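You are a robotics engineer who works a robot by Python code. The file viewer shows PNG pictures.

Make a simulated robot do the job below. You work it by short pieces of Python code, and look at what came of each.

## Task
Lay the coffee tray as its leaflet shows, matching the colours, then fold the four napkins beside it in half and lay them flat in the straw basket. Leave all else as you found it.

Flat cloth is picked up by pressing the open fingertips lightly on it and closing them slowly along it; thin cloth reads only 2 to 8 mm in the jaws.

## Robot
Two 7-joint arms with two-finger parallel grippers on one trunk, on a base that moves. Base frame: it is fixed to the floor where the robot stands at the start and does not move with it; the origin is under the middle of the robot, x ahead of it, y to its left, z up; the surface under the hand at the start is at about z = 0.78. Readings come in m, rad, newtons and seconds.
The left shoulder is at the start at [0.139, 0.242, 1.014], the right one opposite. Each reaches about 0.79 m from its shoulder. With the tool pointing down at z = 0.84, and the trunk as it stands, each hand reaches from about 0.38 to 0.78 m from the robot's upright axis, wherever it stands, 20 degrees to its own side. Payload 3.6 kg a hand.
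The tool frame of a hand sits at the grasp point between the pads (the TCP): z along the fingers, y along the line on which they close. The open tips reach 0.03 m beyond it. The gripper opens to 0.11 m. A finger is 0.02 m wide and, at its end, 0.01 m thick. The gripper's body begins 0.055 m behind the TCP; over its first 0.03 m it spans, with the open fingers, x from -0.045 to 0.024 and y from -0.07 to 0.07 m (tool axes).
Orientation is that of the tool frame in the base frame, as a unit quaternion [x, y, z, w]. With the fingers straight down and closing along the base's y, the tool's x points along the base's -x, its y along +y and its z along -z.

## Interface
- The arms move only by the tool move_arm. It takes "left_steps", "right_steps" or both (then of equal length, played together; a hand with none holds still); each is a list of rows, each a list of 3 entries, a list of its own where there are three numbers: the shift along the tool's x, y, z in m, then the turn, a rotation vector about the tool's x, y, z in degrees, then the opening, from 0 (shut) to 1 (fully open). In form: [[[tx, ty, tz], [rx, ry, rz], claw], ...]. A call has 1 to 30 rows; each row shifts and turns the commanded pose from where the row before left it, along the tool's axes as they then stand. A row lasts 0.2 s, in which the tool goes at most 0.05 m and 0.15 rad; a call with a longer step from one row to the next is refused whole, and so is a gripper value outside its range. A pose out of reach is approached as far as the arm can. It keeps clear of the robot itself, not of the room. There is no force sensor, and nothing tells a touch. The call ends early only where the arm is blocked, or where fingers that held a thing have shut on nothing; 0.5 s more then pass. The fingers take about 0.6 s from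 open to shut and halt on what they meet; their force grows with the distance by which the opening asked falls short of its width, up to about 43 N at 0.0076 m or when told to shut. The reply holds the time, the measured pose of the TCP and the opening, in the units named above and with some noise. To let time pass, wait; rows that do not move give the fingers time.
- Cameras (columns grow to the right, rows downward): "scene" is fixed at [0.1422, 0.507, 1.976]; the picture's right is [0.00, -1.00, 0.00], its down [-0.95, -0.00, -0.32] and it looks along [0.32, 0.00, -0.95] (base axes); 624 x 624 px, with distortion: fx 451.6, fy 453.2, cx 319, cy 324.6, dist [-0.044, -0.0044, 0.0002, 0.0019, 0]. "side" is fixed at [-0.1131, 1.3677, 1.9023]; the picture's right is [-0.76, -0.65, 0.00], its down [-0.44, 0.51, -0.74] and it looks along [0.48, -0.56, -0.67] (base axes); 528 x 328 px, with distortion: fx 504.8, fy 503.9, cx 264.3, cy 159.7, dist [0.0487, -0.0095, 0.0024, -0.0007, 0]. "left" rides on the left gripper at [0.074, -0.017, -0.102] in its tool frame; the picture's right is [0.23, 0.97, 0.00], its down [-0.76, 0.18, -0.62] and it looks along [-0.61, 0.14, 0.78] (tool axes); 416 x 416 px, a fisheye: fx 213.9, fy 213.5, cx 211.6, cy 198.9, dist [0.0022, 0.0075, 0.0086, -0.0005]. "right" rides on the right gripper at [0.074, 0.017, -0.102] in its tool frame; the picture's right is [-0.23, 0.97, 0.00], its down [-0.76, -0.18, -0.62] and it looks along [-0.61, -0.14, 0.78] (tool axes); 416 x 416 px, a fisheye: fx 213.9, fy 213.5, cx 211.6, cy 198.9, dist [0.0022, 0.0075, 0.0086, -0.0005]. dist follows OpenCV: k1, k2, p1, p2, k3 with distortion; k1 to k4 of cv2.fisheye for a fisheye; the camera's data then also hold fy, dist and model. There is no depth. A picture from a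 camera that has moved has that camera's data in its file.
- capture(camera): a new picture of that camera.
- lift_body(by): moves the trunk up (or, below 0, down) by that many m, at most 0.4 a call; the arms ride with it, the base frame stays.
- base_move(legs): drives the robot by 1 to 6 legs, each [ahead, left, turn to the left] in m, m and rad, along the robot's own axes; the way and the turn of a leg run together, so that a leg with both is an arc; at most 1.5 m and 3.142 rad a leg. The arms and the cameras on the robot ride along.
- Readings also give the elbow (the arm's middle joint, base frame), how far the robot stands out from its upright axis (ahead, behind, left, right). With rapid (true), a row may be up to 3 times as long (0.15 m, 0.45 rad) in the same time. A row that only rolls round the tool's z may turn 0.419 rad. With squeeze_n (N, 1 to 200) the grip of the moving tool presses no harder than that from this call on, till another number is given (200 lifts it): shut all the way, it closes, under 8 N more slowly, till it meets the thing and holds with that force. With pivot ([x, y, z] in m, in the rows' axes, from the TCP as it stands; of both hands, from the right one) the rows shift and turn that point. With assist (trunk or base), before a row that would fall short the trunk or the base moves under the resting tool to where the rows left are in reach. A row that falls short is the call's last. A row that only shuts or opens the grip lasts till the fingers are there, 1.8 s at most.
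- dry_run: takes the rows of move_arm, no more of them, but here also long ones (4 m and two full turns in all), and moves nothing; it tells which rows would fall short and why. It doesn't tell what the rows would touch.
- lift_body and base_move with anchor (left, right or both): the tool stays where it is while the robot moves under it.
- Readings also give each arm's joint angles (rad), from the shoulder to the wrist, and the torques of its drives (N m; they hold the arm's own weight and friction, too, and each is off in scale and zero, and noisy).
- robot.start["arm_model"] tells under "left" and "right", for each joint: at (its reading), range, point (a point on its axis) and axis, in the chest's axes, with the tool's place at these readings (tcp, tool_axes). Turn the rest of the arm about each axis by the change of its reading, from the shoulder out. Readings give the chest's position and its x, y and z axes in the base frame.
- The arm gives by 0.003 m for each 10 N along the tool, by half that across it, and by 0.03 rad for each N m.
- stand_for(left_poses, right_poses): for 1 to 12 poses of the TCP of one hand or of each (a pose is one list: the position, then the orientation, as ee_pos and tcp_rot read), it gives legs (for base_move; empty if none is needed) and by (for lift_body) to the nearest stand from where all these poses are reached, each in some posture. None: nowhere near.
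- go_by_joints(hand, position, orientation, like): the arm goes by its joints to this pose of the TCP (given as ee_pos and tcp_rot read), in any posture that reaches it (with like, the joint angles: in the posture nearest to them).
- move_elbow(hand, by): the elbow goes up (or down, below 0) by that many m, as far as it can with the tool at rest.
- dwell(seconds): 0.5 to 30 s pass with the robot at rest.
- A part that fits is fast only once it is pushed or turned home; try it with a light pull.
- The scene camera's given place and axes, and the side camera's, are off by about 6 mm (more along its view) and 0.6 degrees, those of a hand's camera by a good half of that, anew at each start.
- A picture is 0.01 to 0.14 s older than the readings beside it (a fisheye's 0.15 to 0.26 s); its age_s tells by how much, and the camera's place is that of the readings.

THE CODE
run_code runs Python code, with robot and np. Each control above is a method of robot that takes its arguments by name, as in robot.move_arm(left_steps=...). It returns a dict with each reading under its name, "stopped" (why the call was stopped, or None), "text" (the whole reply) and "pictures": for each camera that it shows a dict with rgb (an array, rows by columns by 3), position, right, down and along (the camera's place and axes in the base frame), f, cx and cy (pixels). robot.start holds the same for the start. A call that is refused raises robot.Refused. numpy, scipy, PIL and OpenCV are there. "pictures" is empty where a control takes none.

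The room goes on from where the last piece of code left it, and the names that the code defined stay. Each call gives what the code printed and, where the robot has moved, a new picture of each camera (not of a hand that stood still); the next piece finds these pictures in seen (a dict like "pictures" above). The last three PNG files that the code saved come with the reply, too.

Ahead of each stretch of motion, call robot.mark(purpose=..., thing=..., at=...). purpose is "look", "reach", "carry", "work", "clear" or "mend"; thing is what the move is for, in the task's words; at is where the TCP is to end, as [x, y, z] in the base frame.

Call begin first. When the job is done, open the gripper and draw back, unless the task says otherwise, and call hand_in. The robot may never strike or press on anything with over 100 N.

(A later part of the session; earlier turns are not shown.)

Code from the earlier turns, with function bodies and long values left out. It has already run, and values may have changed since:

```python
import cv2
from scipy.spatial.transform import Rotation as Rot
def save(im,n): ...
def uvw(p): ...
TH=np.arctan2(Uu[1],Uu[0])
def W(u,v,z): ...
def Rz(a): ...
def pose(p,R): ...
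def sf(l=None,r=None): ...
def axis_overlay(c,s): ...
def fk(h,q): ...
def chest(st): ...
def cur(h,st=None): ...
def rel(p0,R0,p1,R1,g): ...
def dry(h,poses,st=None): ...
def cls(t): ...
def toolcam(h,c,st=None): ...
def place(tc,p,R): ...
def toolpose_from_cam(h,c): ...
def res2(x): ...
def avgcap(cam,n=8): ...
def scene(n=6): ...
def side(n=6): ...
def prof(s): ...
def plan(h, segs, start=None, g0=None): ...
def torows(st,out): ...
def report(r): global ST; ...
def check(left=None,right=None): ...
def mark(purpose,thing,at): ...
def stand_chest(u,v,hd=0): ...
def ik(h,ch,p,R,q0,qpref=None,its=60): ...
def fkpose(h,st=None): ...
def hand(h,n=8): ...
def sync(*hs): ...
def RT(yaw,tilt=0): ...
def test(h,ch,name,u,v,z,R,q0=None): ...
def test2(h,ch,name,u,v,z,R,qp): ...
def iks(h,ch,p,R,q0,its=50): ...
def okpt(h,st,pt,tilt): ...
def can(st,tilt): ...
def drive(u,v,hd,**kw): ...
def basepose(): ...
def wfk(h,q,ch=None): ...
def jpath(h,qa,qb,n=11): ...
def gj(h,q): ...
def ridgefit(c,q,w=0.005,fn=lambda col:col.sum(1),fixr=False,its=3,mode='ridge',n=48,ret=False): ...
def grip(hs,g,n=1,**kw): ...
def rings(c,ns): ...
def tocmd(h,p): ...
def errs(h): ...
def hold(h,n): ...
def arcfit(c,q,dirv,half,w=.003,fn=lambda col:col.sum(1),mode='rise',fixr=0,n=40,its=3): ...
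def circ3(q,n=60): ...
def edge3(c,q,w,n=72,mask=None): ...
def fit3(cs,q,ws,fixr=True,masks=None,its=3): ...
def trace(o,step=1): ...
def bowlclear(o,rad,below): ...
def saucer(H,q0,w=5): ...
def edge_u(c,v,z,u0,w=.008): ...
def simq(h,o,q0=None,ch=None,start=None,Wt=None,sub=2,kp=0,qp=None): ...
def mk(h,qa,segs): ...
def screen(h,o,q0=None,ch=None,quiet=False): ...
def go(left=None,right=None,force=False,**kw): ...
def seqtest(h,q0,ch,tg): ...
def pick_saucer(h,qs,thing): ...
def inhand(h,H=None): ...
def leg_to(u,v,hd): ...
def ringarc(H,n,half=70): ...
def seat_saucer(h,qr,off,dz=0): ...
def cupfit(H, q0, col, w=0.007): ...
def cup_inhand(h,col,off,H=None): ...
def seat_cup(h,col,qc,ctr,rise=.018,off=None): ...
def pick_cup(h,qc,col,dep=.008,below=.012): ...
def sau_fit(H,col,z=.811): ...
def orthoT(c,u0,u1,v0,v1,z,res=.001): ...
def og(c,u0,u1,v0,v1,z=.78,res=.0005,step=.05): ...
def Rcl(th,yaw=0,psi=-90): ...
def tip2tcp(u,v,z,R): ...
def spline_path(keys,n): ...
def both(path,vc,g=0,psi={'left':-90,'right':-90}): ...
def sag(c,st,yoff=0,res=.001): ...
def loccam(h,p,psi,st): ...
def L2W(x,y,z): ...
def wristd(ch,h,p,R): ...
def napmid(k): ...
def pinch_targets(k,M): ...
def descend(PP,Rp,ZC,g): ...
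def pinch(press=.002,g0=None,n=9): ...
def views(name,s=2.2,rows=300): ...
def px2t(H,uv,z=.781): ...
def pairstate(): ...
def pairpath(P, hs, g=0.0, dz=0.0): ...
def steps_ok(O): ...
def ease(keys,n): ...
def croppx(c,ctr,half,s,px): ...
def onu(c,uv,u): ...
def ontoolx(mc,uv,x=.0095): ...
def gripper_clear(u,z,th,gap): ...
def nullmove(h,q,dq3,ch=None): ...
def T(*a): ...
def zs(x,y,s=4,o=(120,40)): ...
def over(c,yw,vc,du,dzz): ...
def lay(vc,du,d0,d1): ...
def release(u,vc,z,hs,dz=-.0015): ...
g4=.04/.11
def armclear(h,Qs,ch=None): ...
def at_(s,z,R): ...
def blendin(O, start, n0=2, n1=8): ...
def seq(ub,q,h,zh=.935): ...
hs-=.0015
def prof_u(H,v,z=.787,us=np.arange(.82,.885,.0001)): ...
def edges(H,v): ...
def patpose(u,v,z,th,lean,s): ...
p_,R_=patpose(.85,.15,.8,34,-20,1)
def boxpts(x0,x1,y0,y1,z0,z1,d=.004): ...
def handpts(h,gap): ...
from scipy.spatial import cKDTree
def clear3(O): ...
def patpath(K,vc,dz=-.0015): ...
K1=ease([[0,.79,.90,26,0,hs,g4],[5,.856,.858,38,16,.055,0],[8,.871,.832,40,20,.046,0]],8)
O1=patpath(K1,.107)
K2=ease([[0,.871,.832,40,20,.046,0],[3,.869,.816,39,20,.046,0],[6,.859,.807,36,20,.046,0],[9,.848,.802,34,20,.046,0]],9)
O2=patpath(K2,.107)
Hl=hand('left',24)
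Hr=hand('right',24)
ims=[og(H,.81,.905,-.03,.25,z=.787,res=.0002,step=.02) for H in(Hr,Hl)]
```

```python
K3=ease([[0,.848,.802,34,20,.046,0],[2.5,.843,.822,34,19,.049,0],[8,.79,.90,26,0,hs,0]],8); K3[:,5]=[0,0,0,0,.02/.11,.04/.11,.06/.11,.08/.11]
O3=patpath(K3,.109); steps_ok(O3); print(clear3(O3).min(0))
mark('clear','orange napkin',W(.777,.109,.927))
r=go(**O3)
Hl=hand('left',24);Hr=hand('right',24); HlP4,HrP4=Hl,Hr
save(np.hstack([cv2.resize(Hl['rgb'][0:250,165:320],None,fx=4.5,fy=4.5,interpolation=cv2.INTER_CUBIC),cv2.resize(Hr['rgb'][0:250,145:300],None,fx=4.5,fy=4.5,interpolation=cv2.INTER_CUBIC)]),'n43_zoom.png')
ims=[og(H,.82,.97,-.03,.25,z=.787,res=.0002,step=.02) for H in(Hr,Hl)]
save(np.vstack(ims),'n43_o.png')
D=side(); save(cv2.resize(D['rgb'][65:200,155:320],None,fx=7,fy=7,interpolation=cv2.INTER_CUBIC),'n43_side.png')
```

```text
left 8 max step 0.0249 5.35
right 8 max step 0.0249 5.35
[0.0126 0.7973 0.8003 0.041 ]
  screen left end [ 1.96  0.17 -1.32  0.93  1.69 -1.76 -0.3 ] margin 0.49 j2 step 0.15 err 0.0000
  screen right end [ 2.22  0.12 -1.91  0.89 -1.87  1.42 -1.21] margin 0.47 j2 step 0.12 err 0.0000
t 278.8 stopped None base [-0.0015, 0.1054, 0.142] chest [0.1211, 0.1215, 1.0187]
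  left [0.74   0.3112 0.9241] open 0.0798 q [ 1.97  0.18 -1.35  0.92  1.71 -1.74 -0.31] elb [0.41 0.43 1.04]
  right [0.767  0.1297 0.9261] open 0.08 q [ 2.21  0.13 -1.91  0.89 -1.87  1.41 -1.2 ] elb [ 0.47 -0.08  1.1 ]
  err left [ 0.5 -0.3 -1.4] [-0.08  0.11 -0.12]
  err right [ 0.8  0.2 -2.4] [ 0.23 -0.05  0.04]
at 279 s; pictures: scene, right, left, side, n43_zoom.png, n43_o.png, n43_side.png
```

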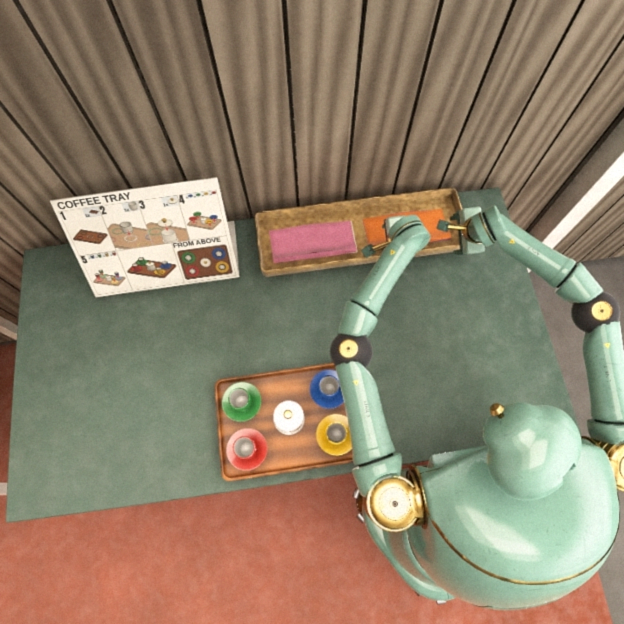

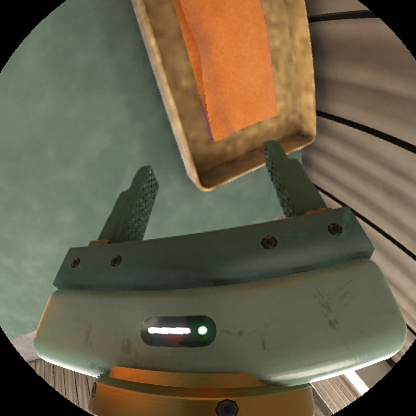

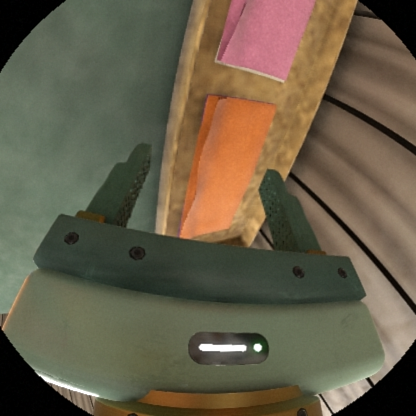

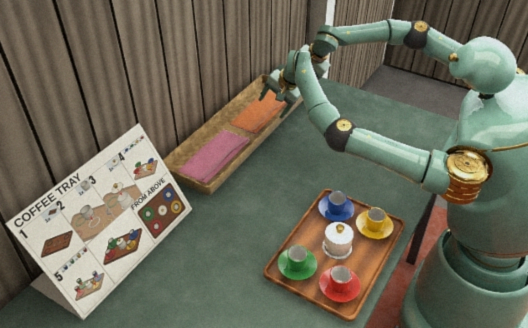

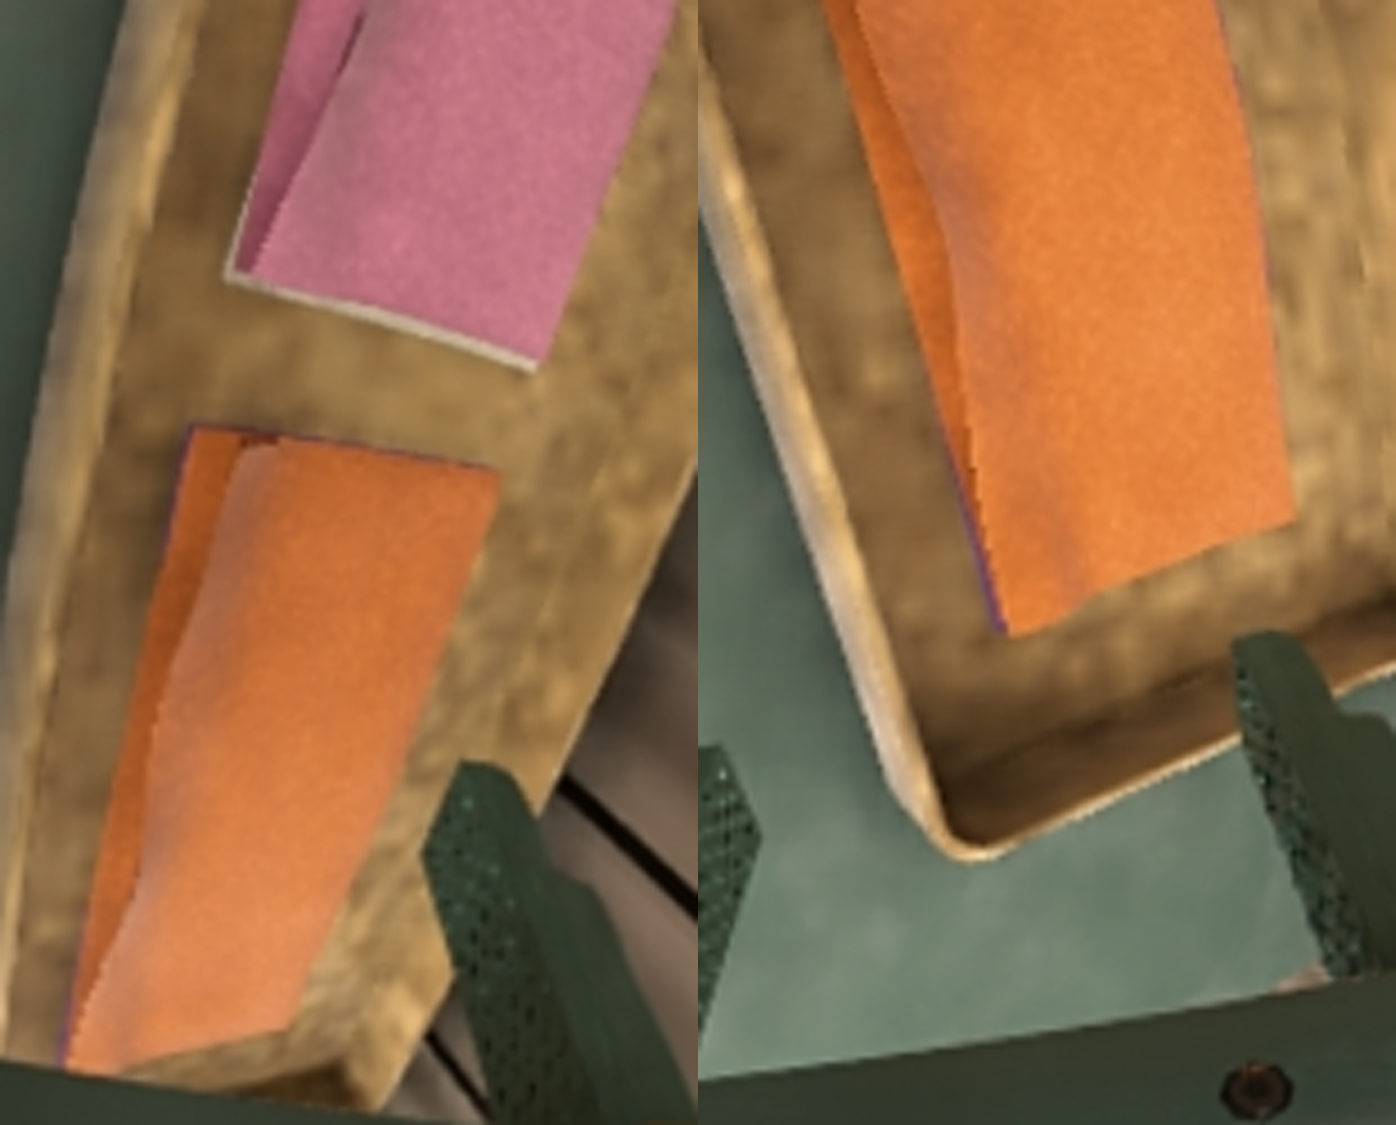

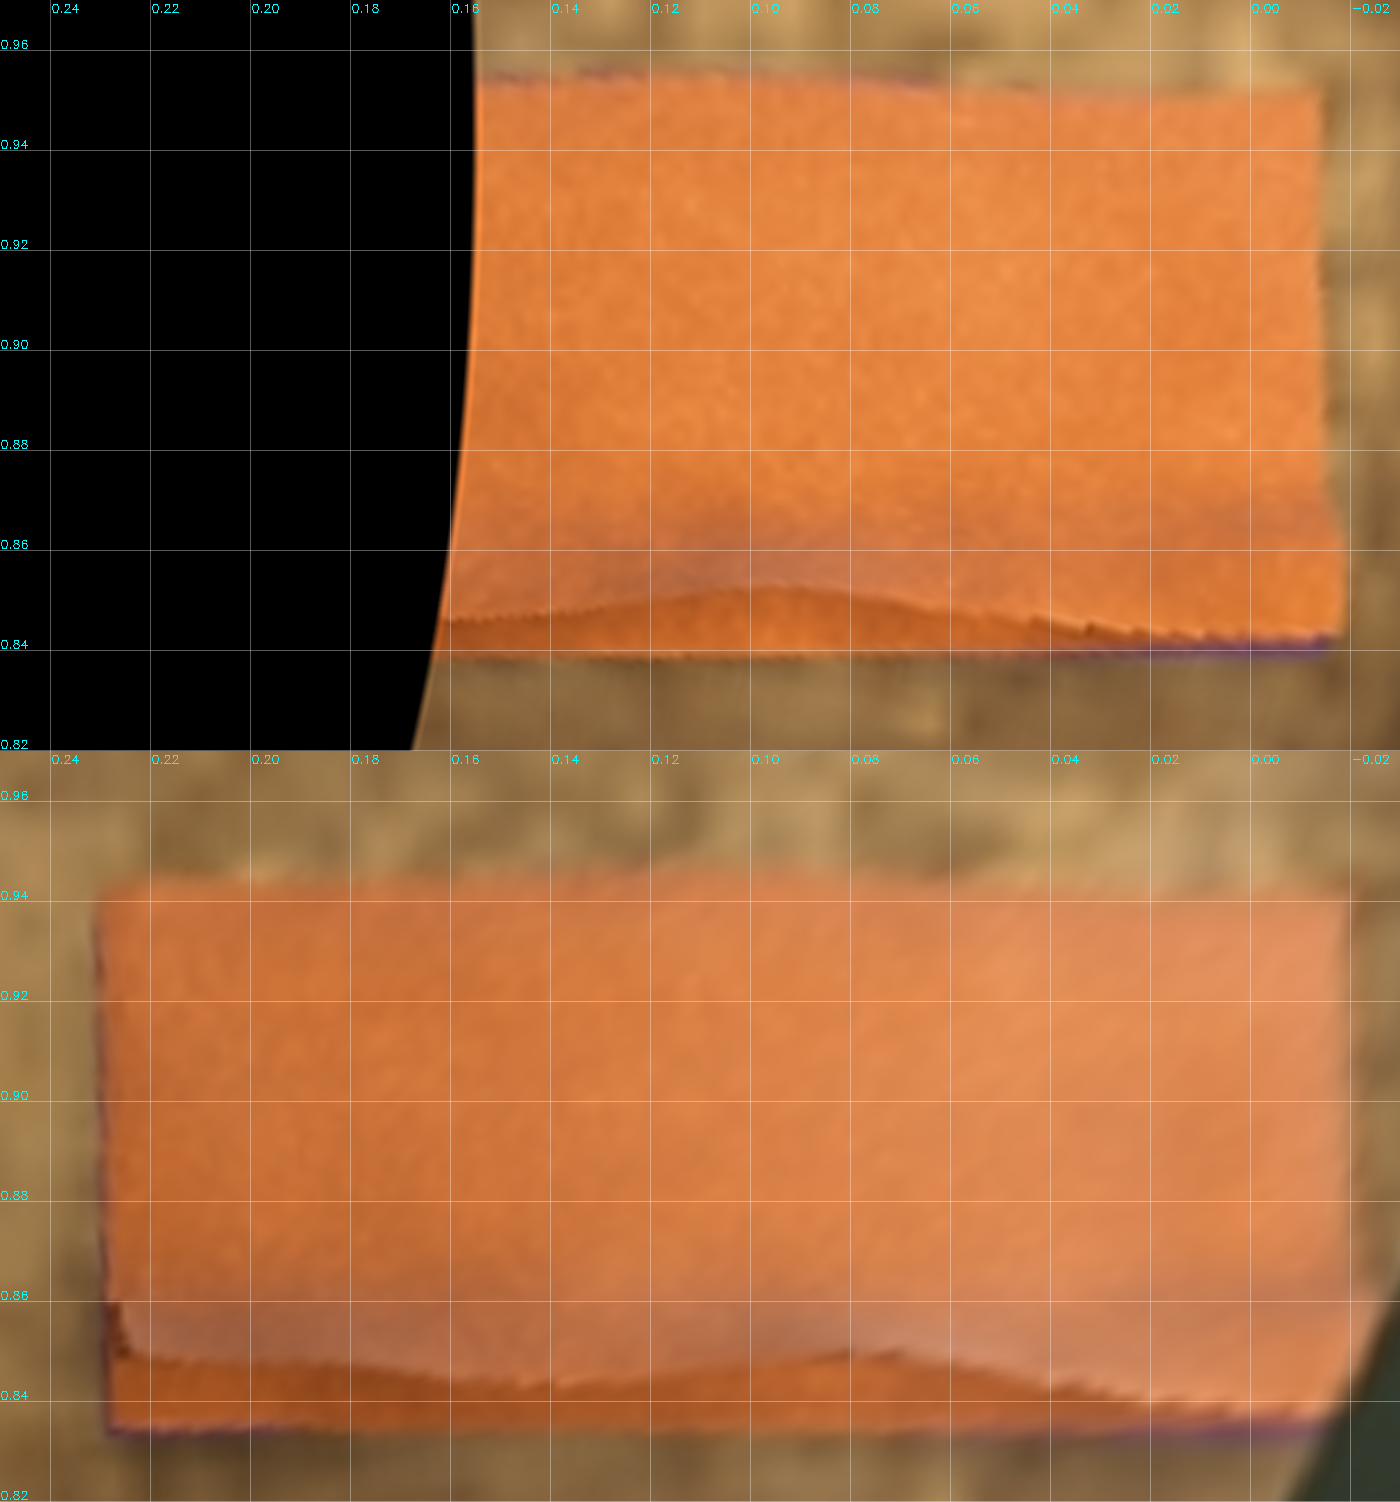

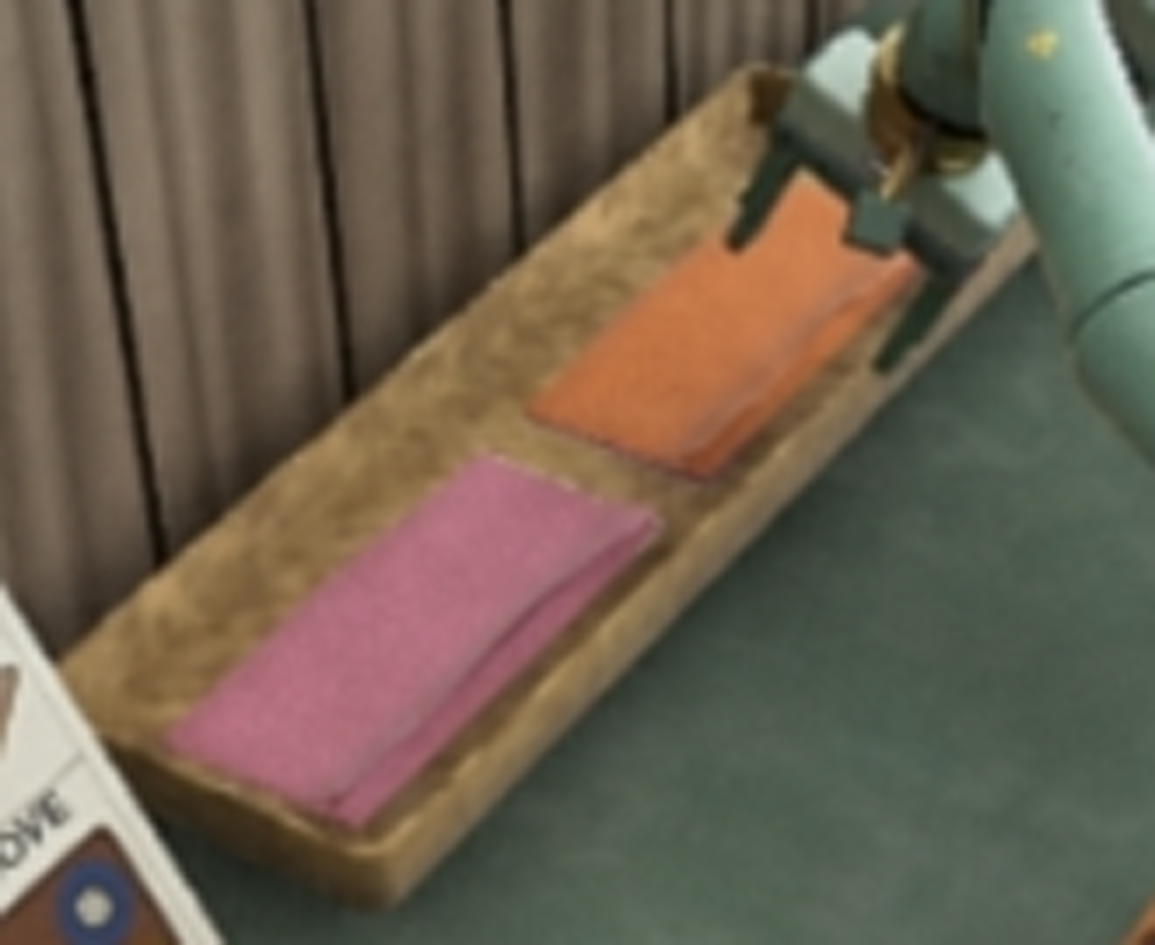

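```python
PF=ease([[0,.79,.109,.90,26,0,.08/.11],[3,.73,.109,.93,16,0,1.],[7,.63,.109,.955,4,0,1.]],7)
OF=pairpath(PF,.10,dz=-.0015); OF=blendin(OF,pairpath([[.79,.109,.90,26,0]],.10,dz=-.0015),0,5); steps_ok(OF)
print(armclear('left',screen('left',OF['left'])[1]))
mark('clear','napkins',W(.628,.109,.985))
r=go(**OF)
S=scene(); D=side()
save(cv2.resize(S['rgb'][160:500,30:520],None,fx=3,fy=3,interpolation=cv2.INTER_CUBIC),'n44_scene.png')
save(cv2.resize(D['rgb'],None,fx=3,fy=3,interpolation=cv2.INTER_CUBIC),'n44_side.png')
save(np.vstack([cv2.resize(S['rgb'][355:485,205:375],None,fx=6,fy=6,interpolation=cv2.INTER_CUBIC),cv2.resize(D['rgb'][180:325,250:420],None,fx=6,fy=6,interpolation=cv2.INTER_CUBIC)]),'n44_tray.png')
```

```text
left 7 max step 0.0322 4.11
right 7 max step 0.0322 4.11
  screen left end [ 2.19  0.37 -1.47  1.35  2.52 -2.23  0.23] margin 0.35 j5 step 0.16 err 0.0000
(np.float64(0.175), array([0.297, 0.356, 1.023]))
  screen left end [ 2.19  0.37 -1.47  1.35  2.52 -2.23  0.23] margin 0.35 j5 step 0.16 err 0.0000
  screen right end [ 2.45  0.31 -1.9   1.32 -1.68  1.85 -1.22] margin 0.51 j1 step 0.10 err 0.0000
t 280.7 stopped None base [-0.0015, 0.1054, 0.142] chest [0.1211, 0.1216, 1.0187]
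  left [0.5915 0.2976 0.9818] open 0.1097 q [ 2.18  0.37 -1.46  1.36  2.51 -2.23  0.24] elb [0.38 0.49 1.09]
  right [0.6208 0.1011 0.9845] open 0.1099 q [ 2.45  0.3  -1.89  1.32 -1.68  1.85 -1.22] elb [ 0.45 -0.14  1.16]
  err left [ 0.5 -0.3 -1.6] [-0.11 -0.23 -0.07]
  err right [ 0.8  1.1 -1.9] [0.02 0.1  0.1 ]
at 281 s; pictures: scene, right, left, side, n44_scene.png, n44_side.png, n44_tray.png
```

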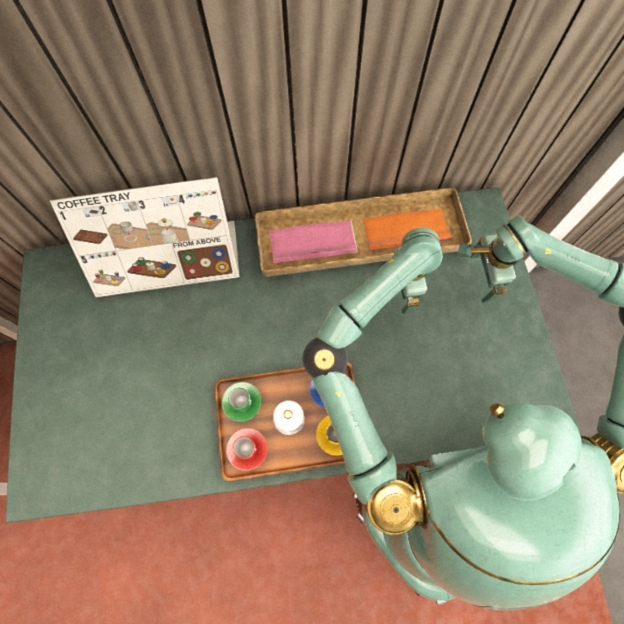

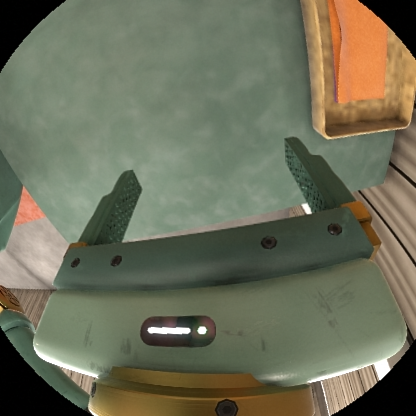

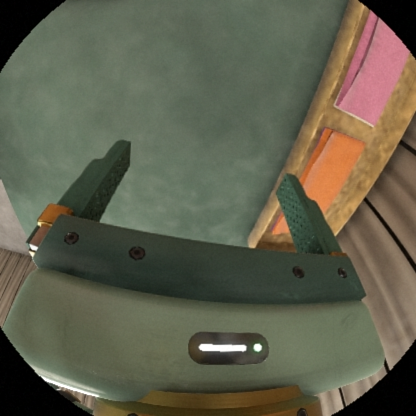

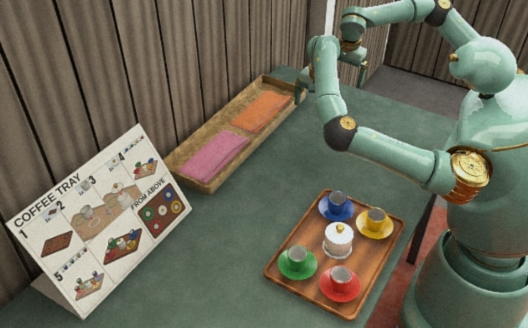

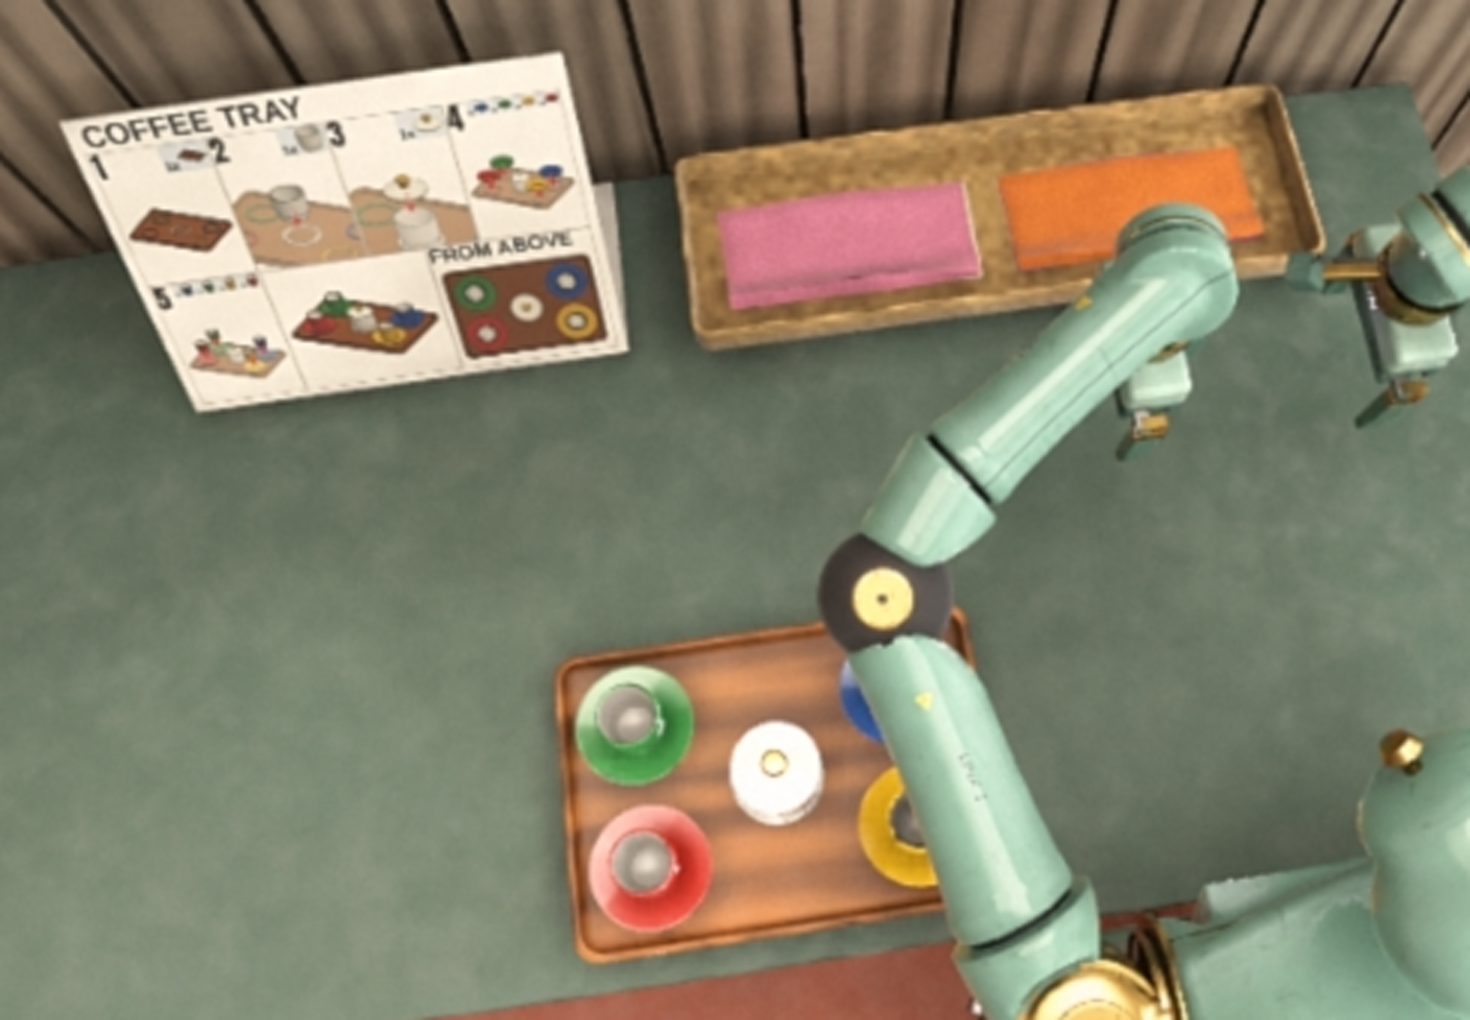

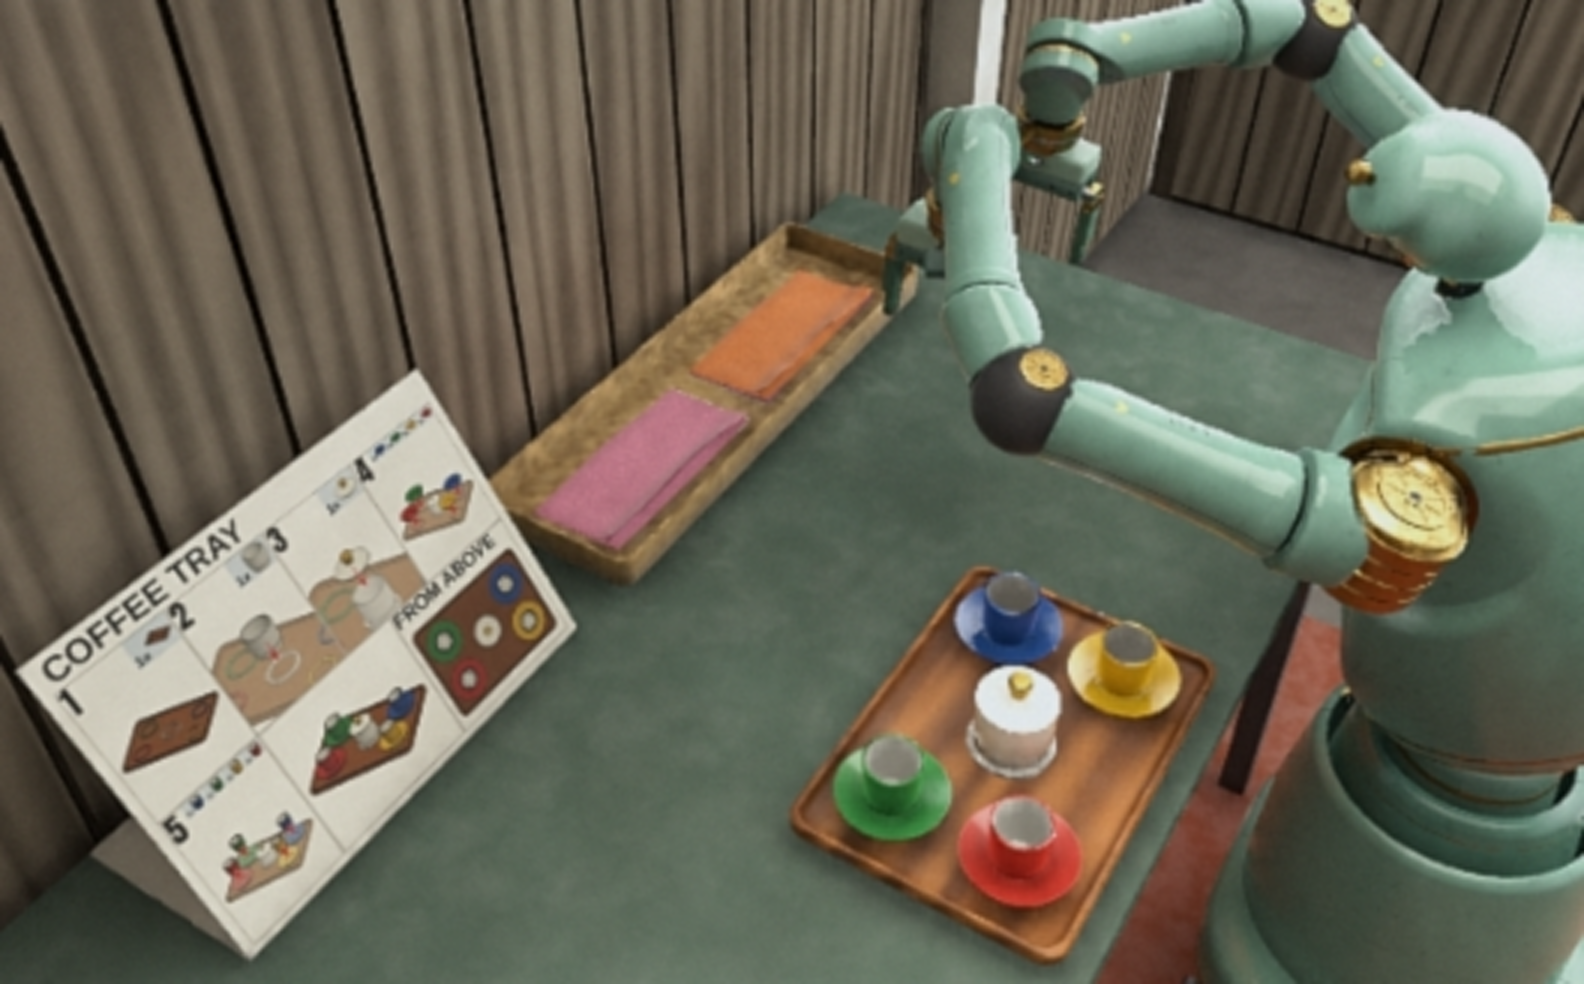

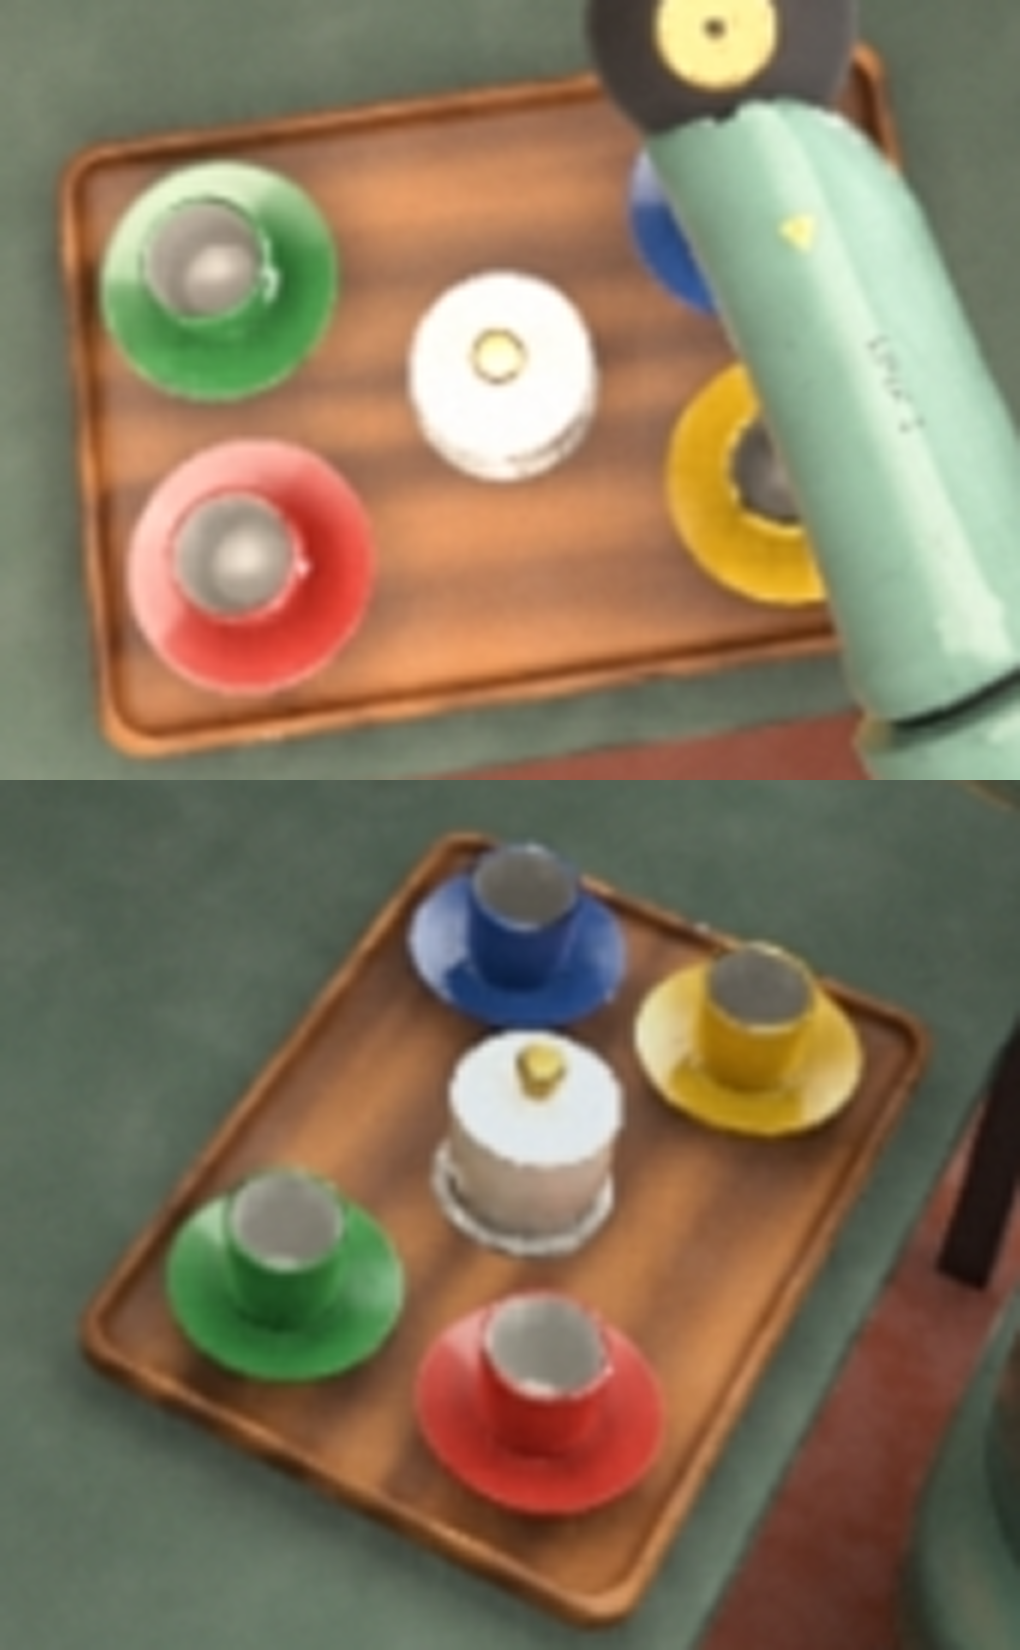

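```python
s0=robot.start['pictures']['scene']['rgb']; d0=robot.start['pictures']['side']['rgb']
for nm,a,b,box in(('leaflet',s0,S['rgb'],(180,295,55,235)),('basket left end',s0,S['rgb'],(205,280,250,270)),('basket far right',s0,S['rgb'],(182,206,420,470)),('tray left edge',s0,S['rgb'],(372,484,210,224))):
    y0,y1,x0,x1=box; A=cv2.cvtColor(a[y0:y1,x0:x1],cv2.COLOR_RGB2GRAY).astype(np.float32); B=cv2.cvtColor(b[y0-6:y1+6,x0-6:x1+6],cv2.COLOR_RGB2GRAY).astype(np.float32)
    m=cv2.matchTemplate(B,A,cv2.TM_CCOEFF_NORMED); iy,ix=np.unravel_index(m.argmax(),m.shape); print(nm,'shift px',ix-6,iy-6,'match',round(float(m.max()),2))
save(np.hstack([cv2.resize(x[150:540],None,fx=1.4,fy=1.4,interpolation=cv2.INTER_CUBIC) for x in(s0,S['rgb'])]),'n45_cmp.png')
```

```text
leaflet shift px 0 0 match 0.99
basket left end shift px 0 0 match 0.98
basket far right shift px 0 1 match 0.96
tray left edge shift px 0 0 match 0.6
at 281 s; pictures: n45_cmp.png
```

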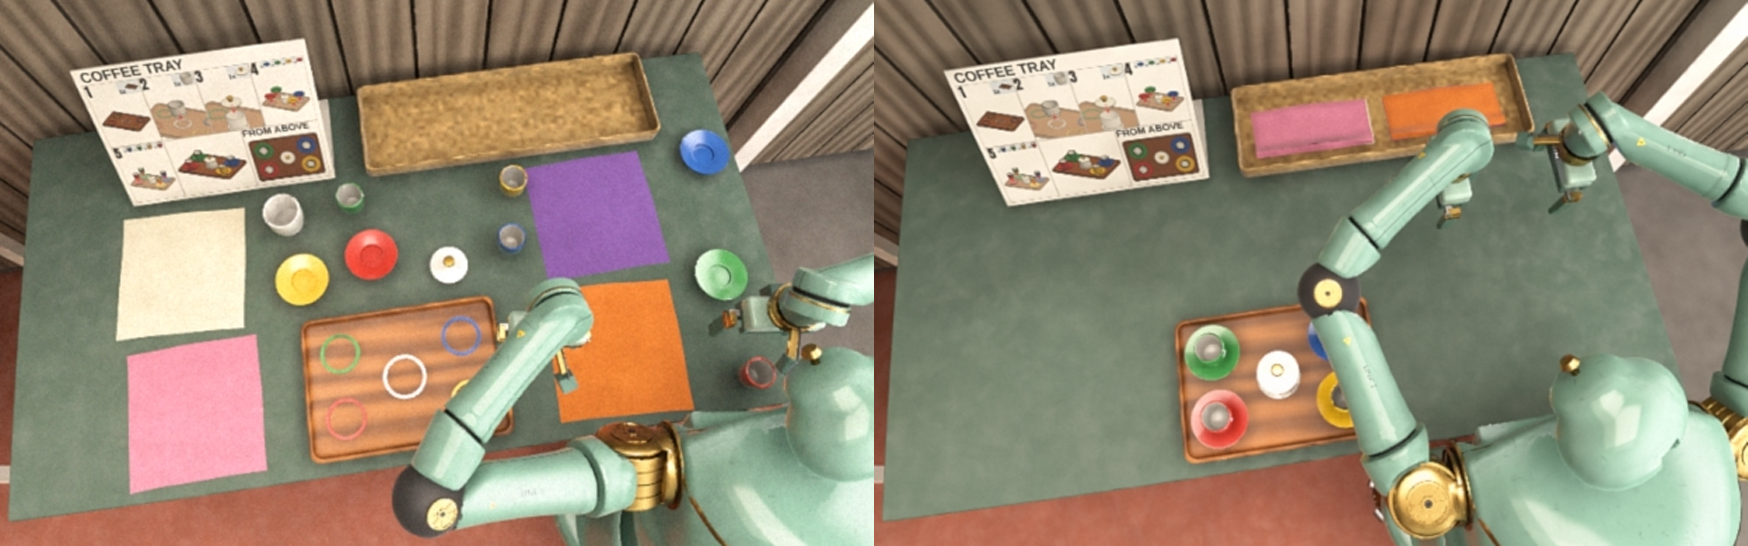

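Request:
hand_in()

```text
Handed in.
```

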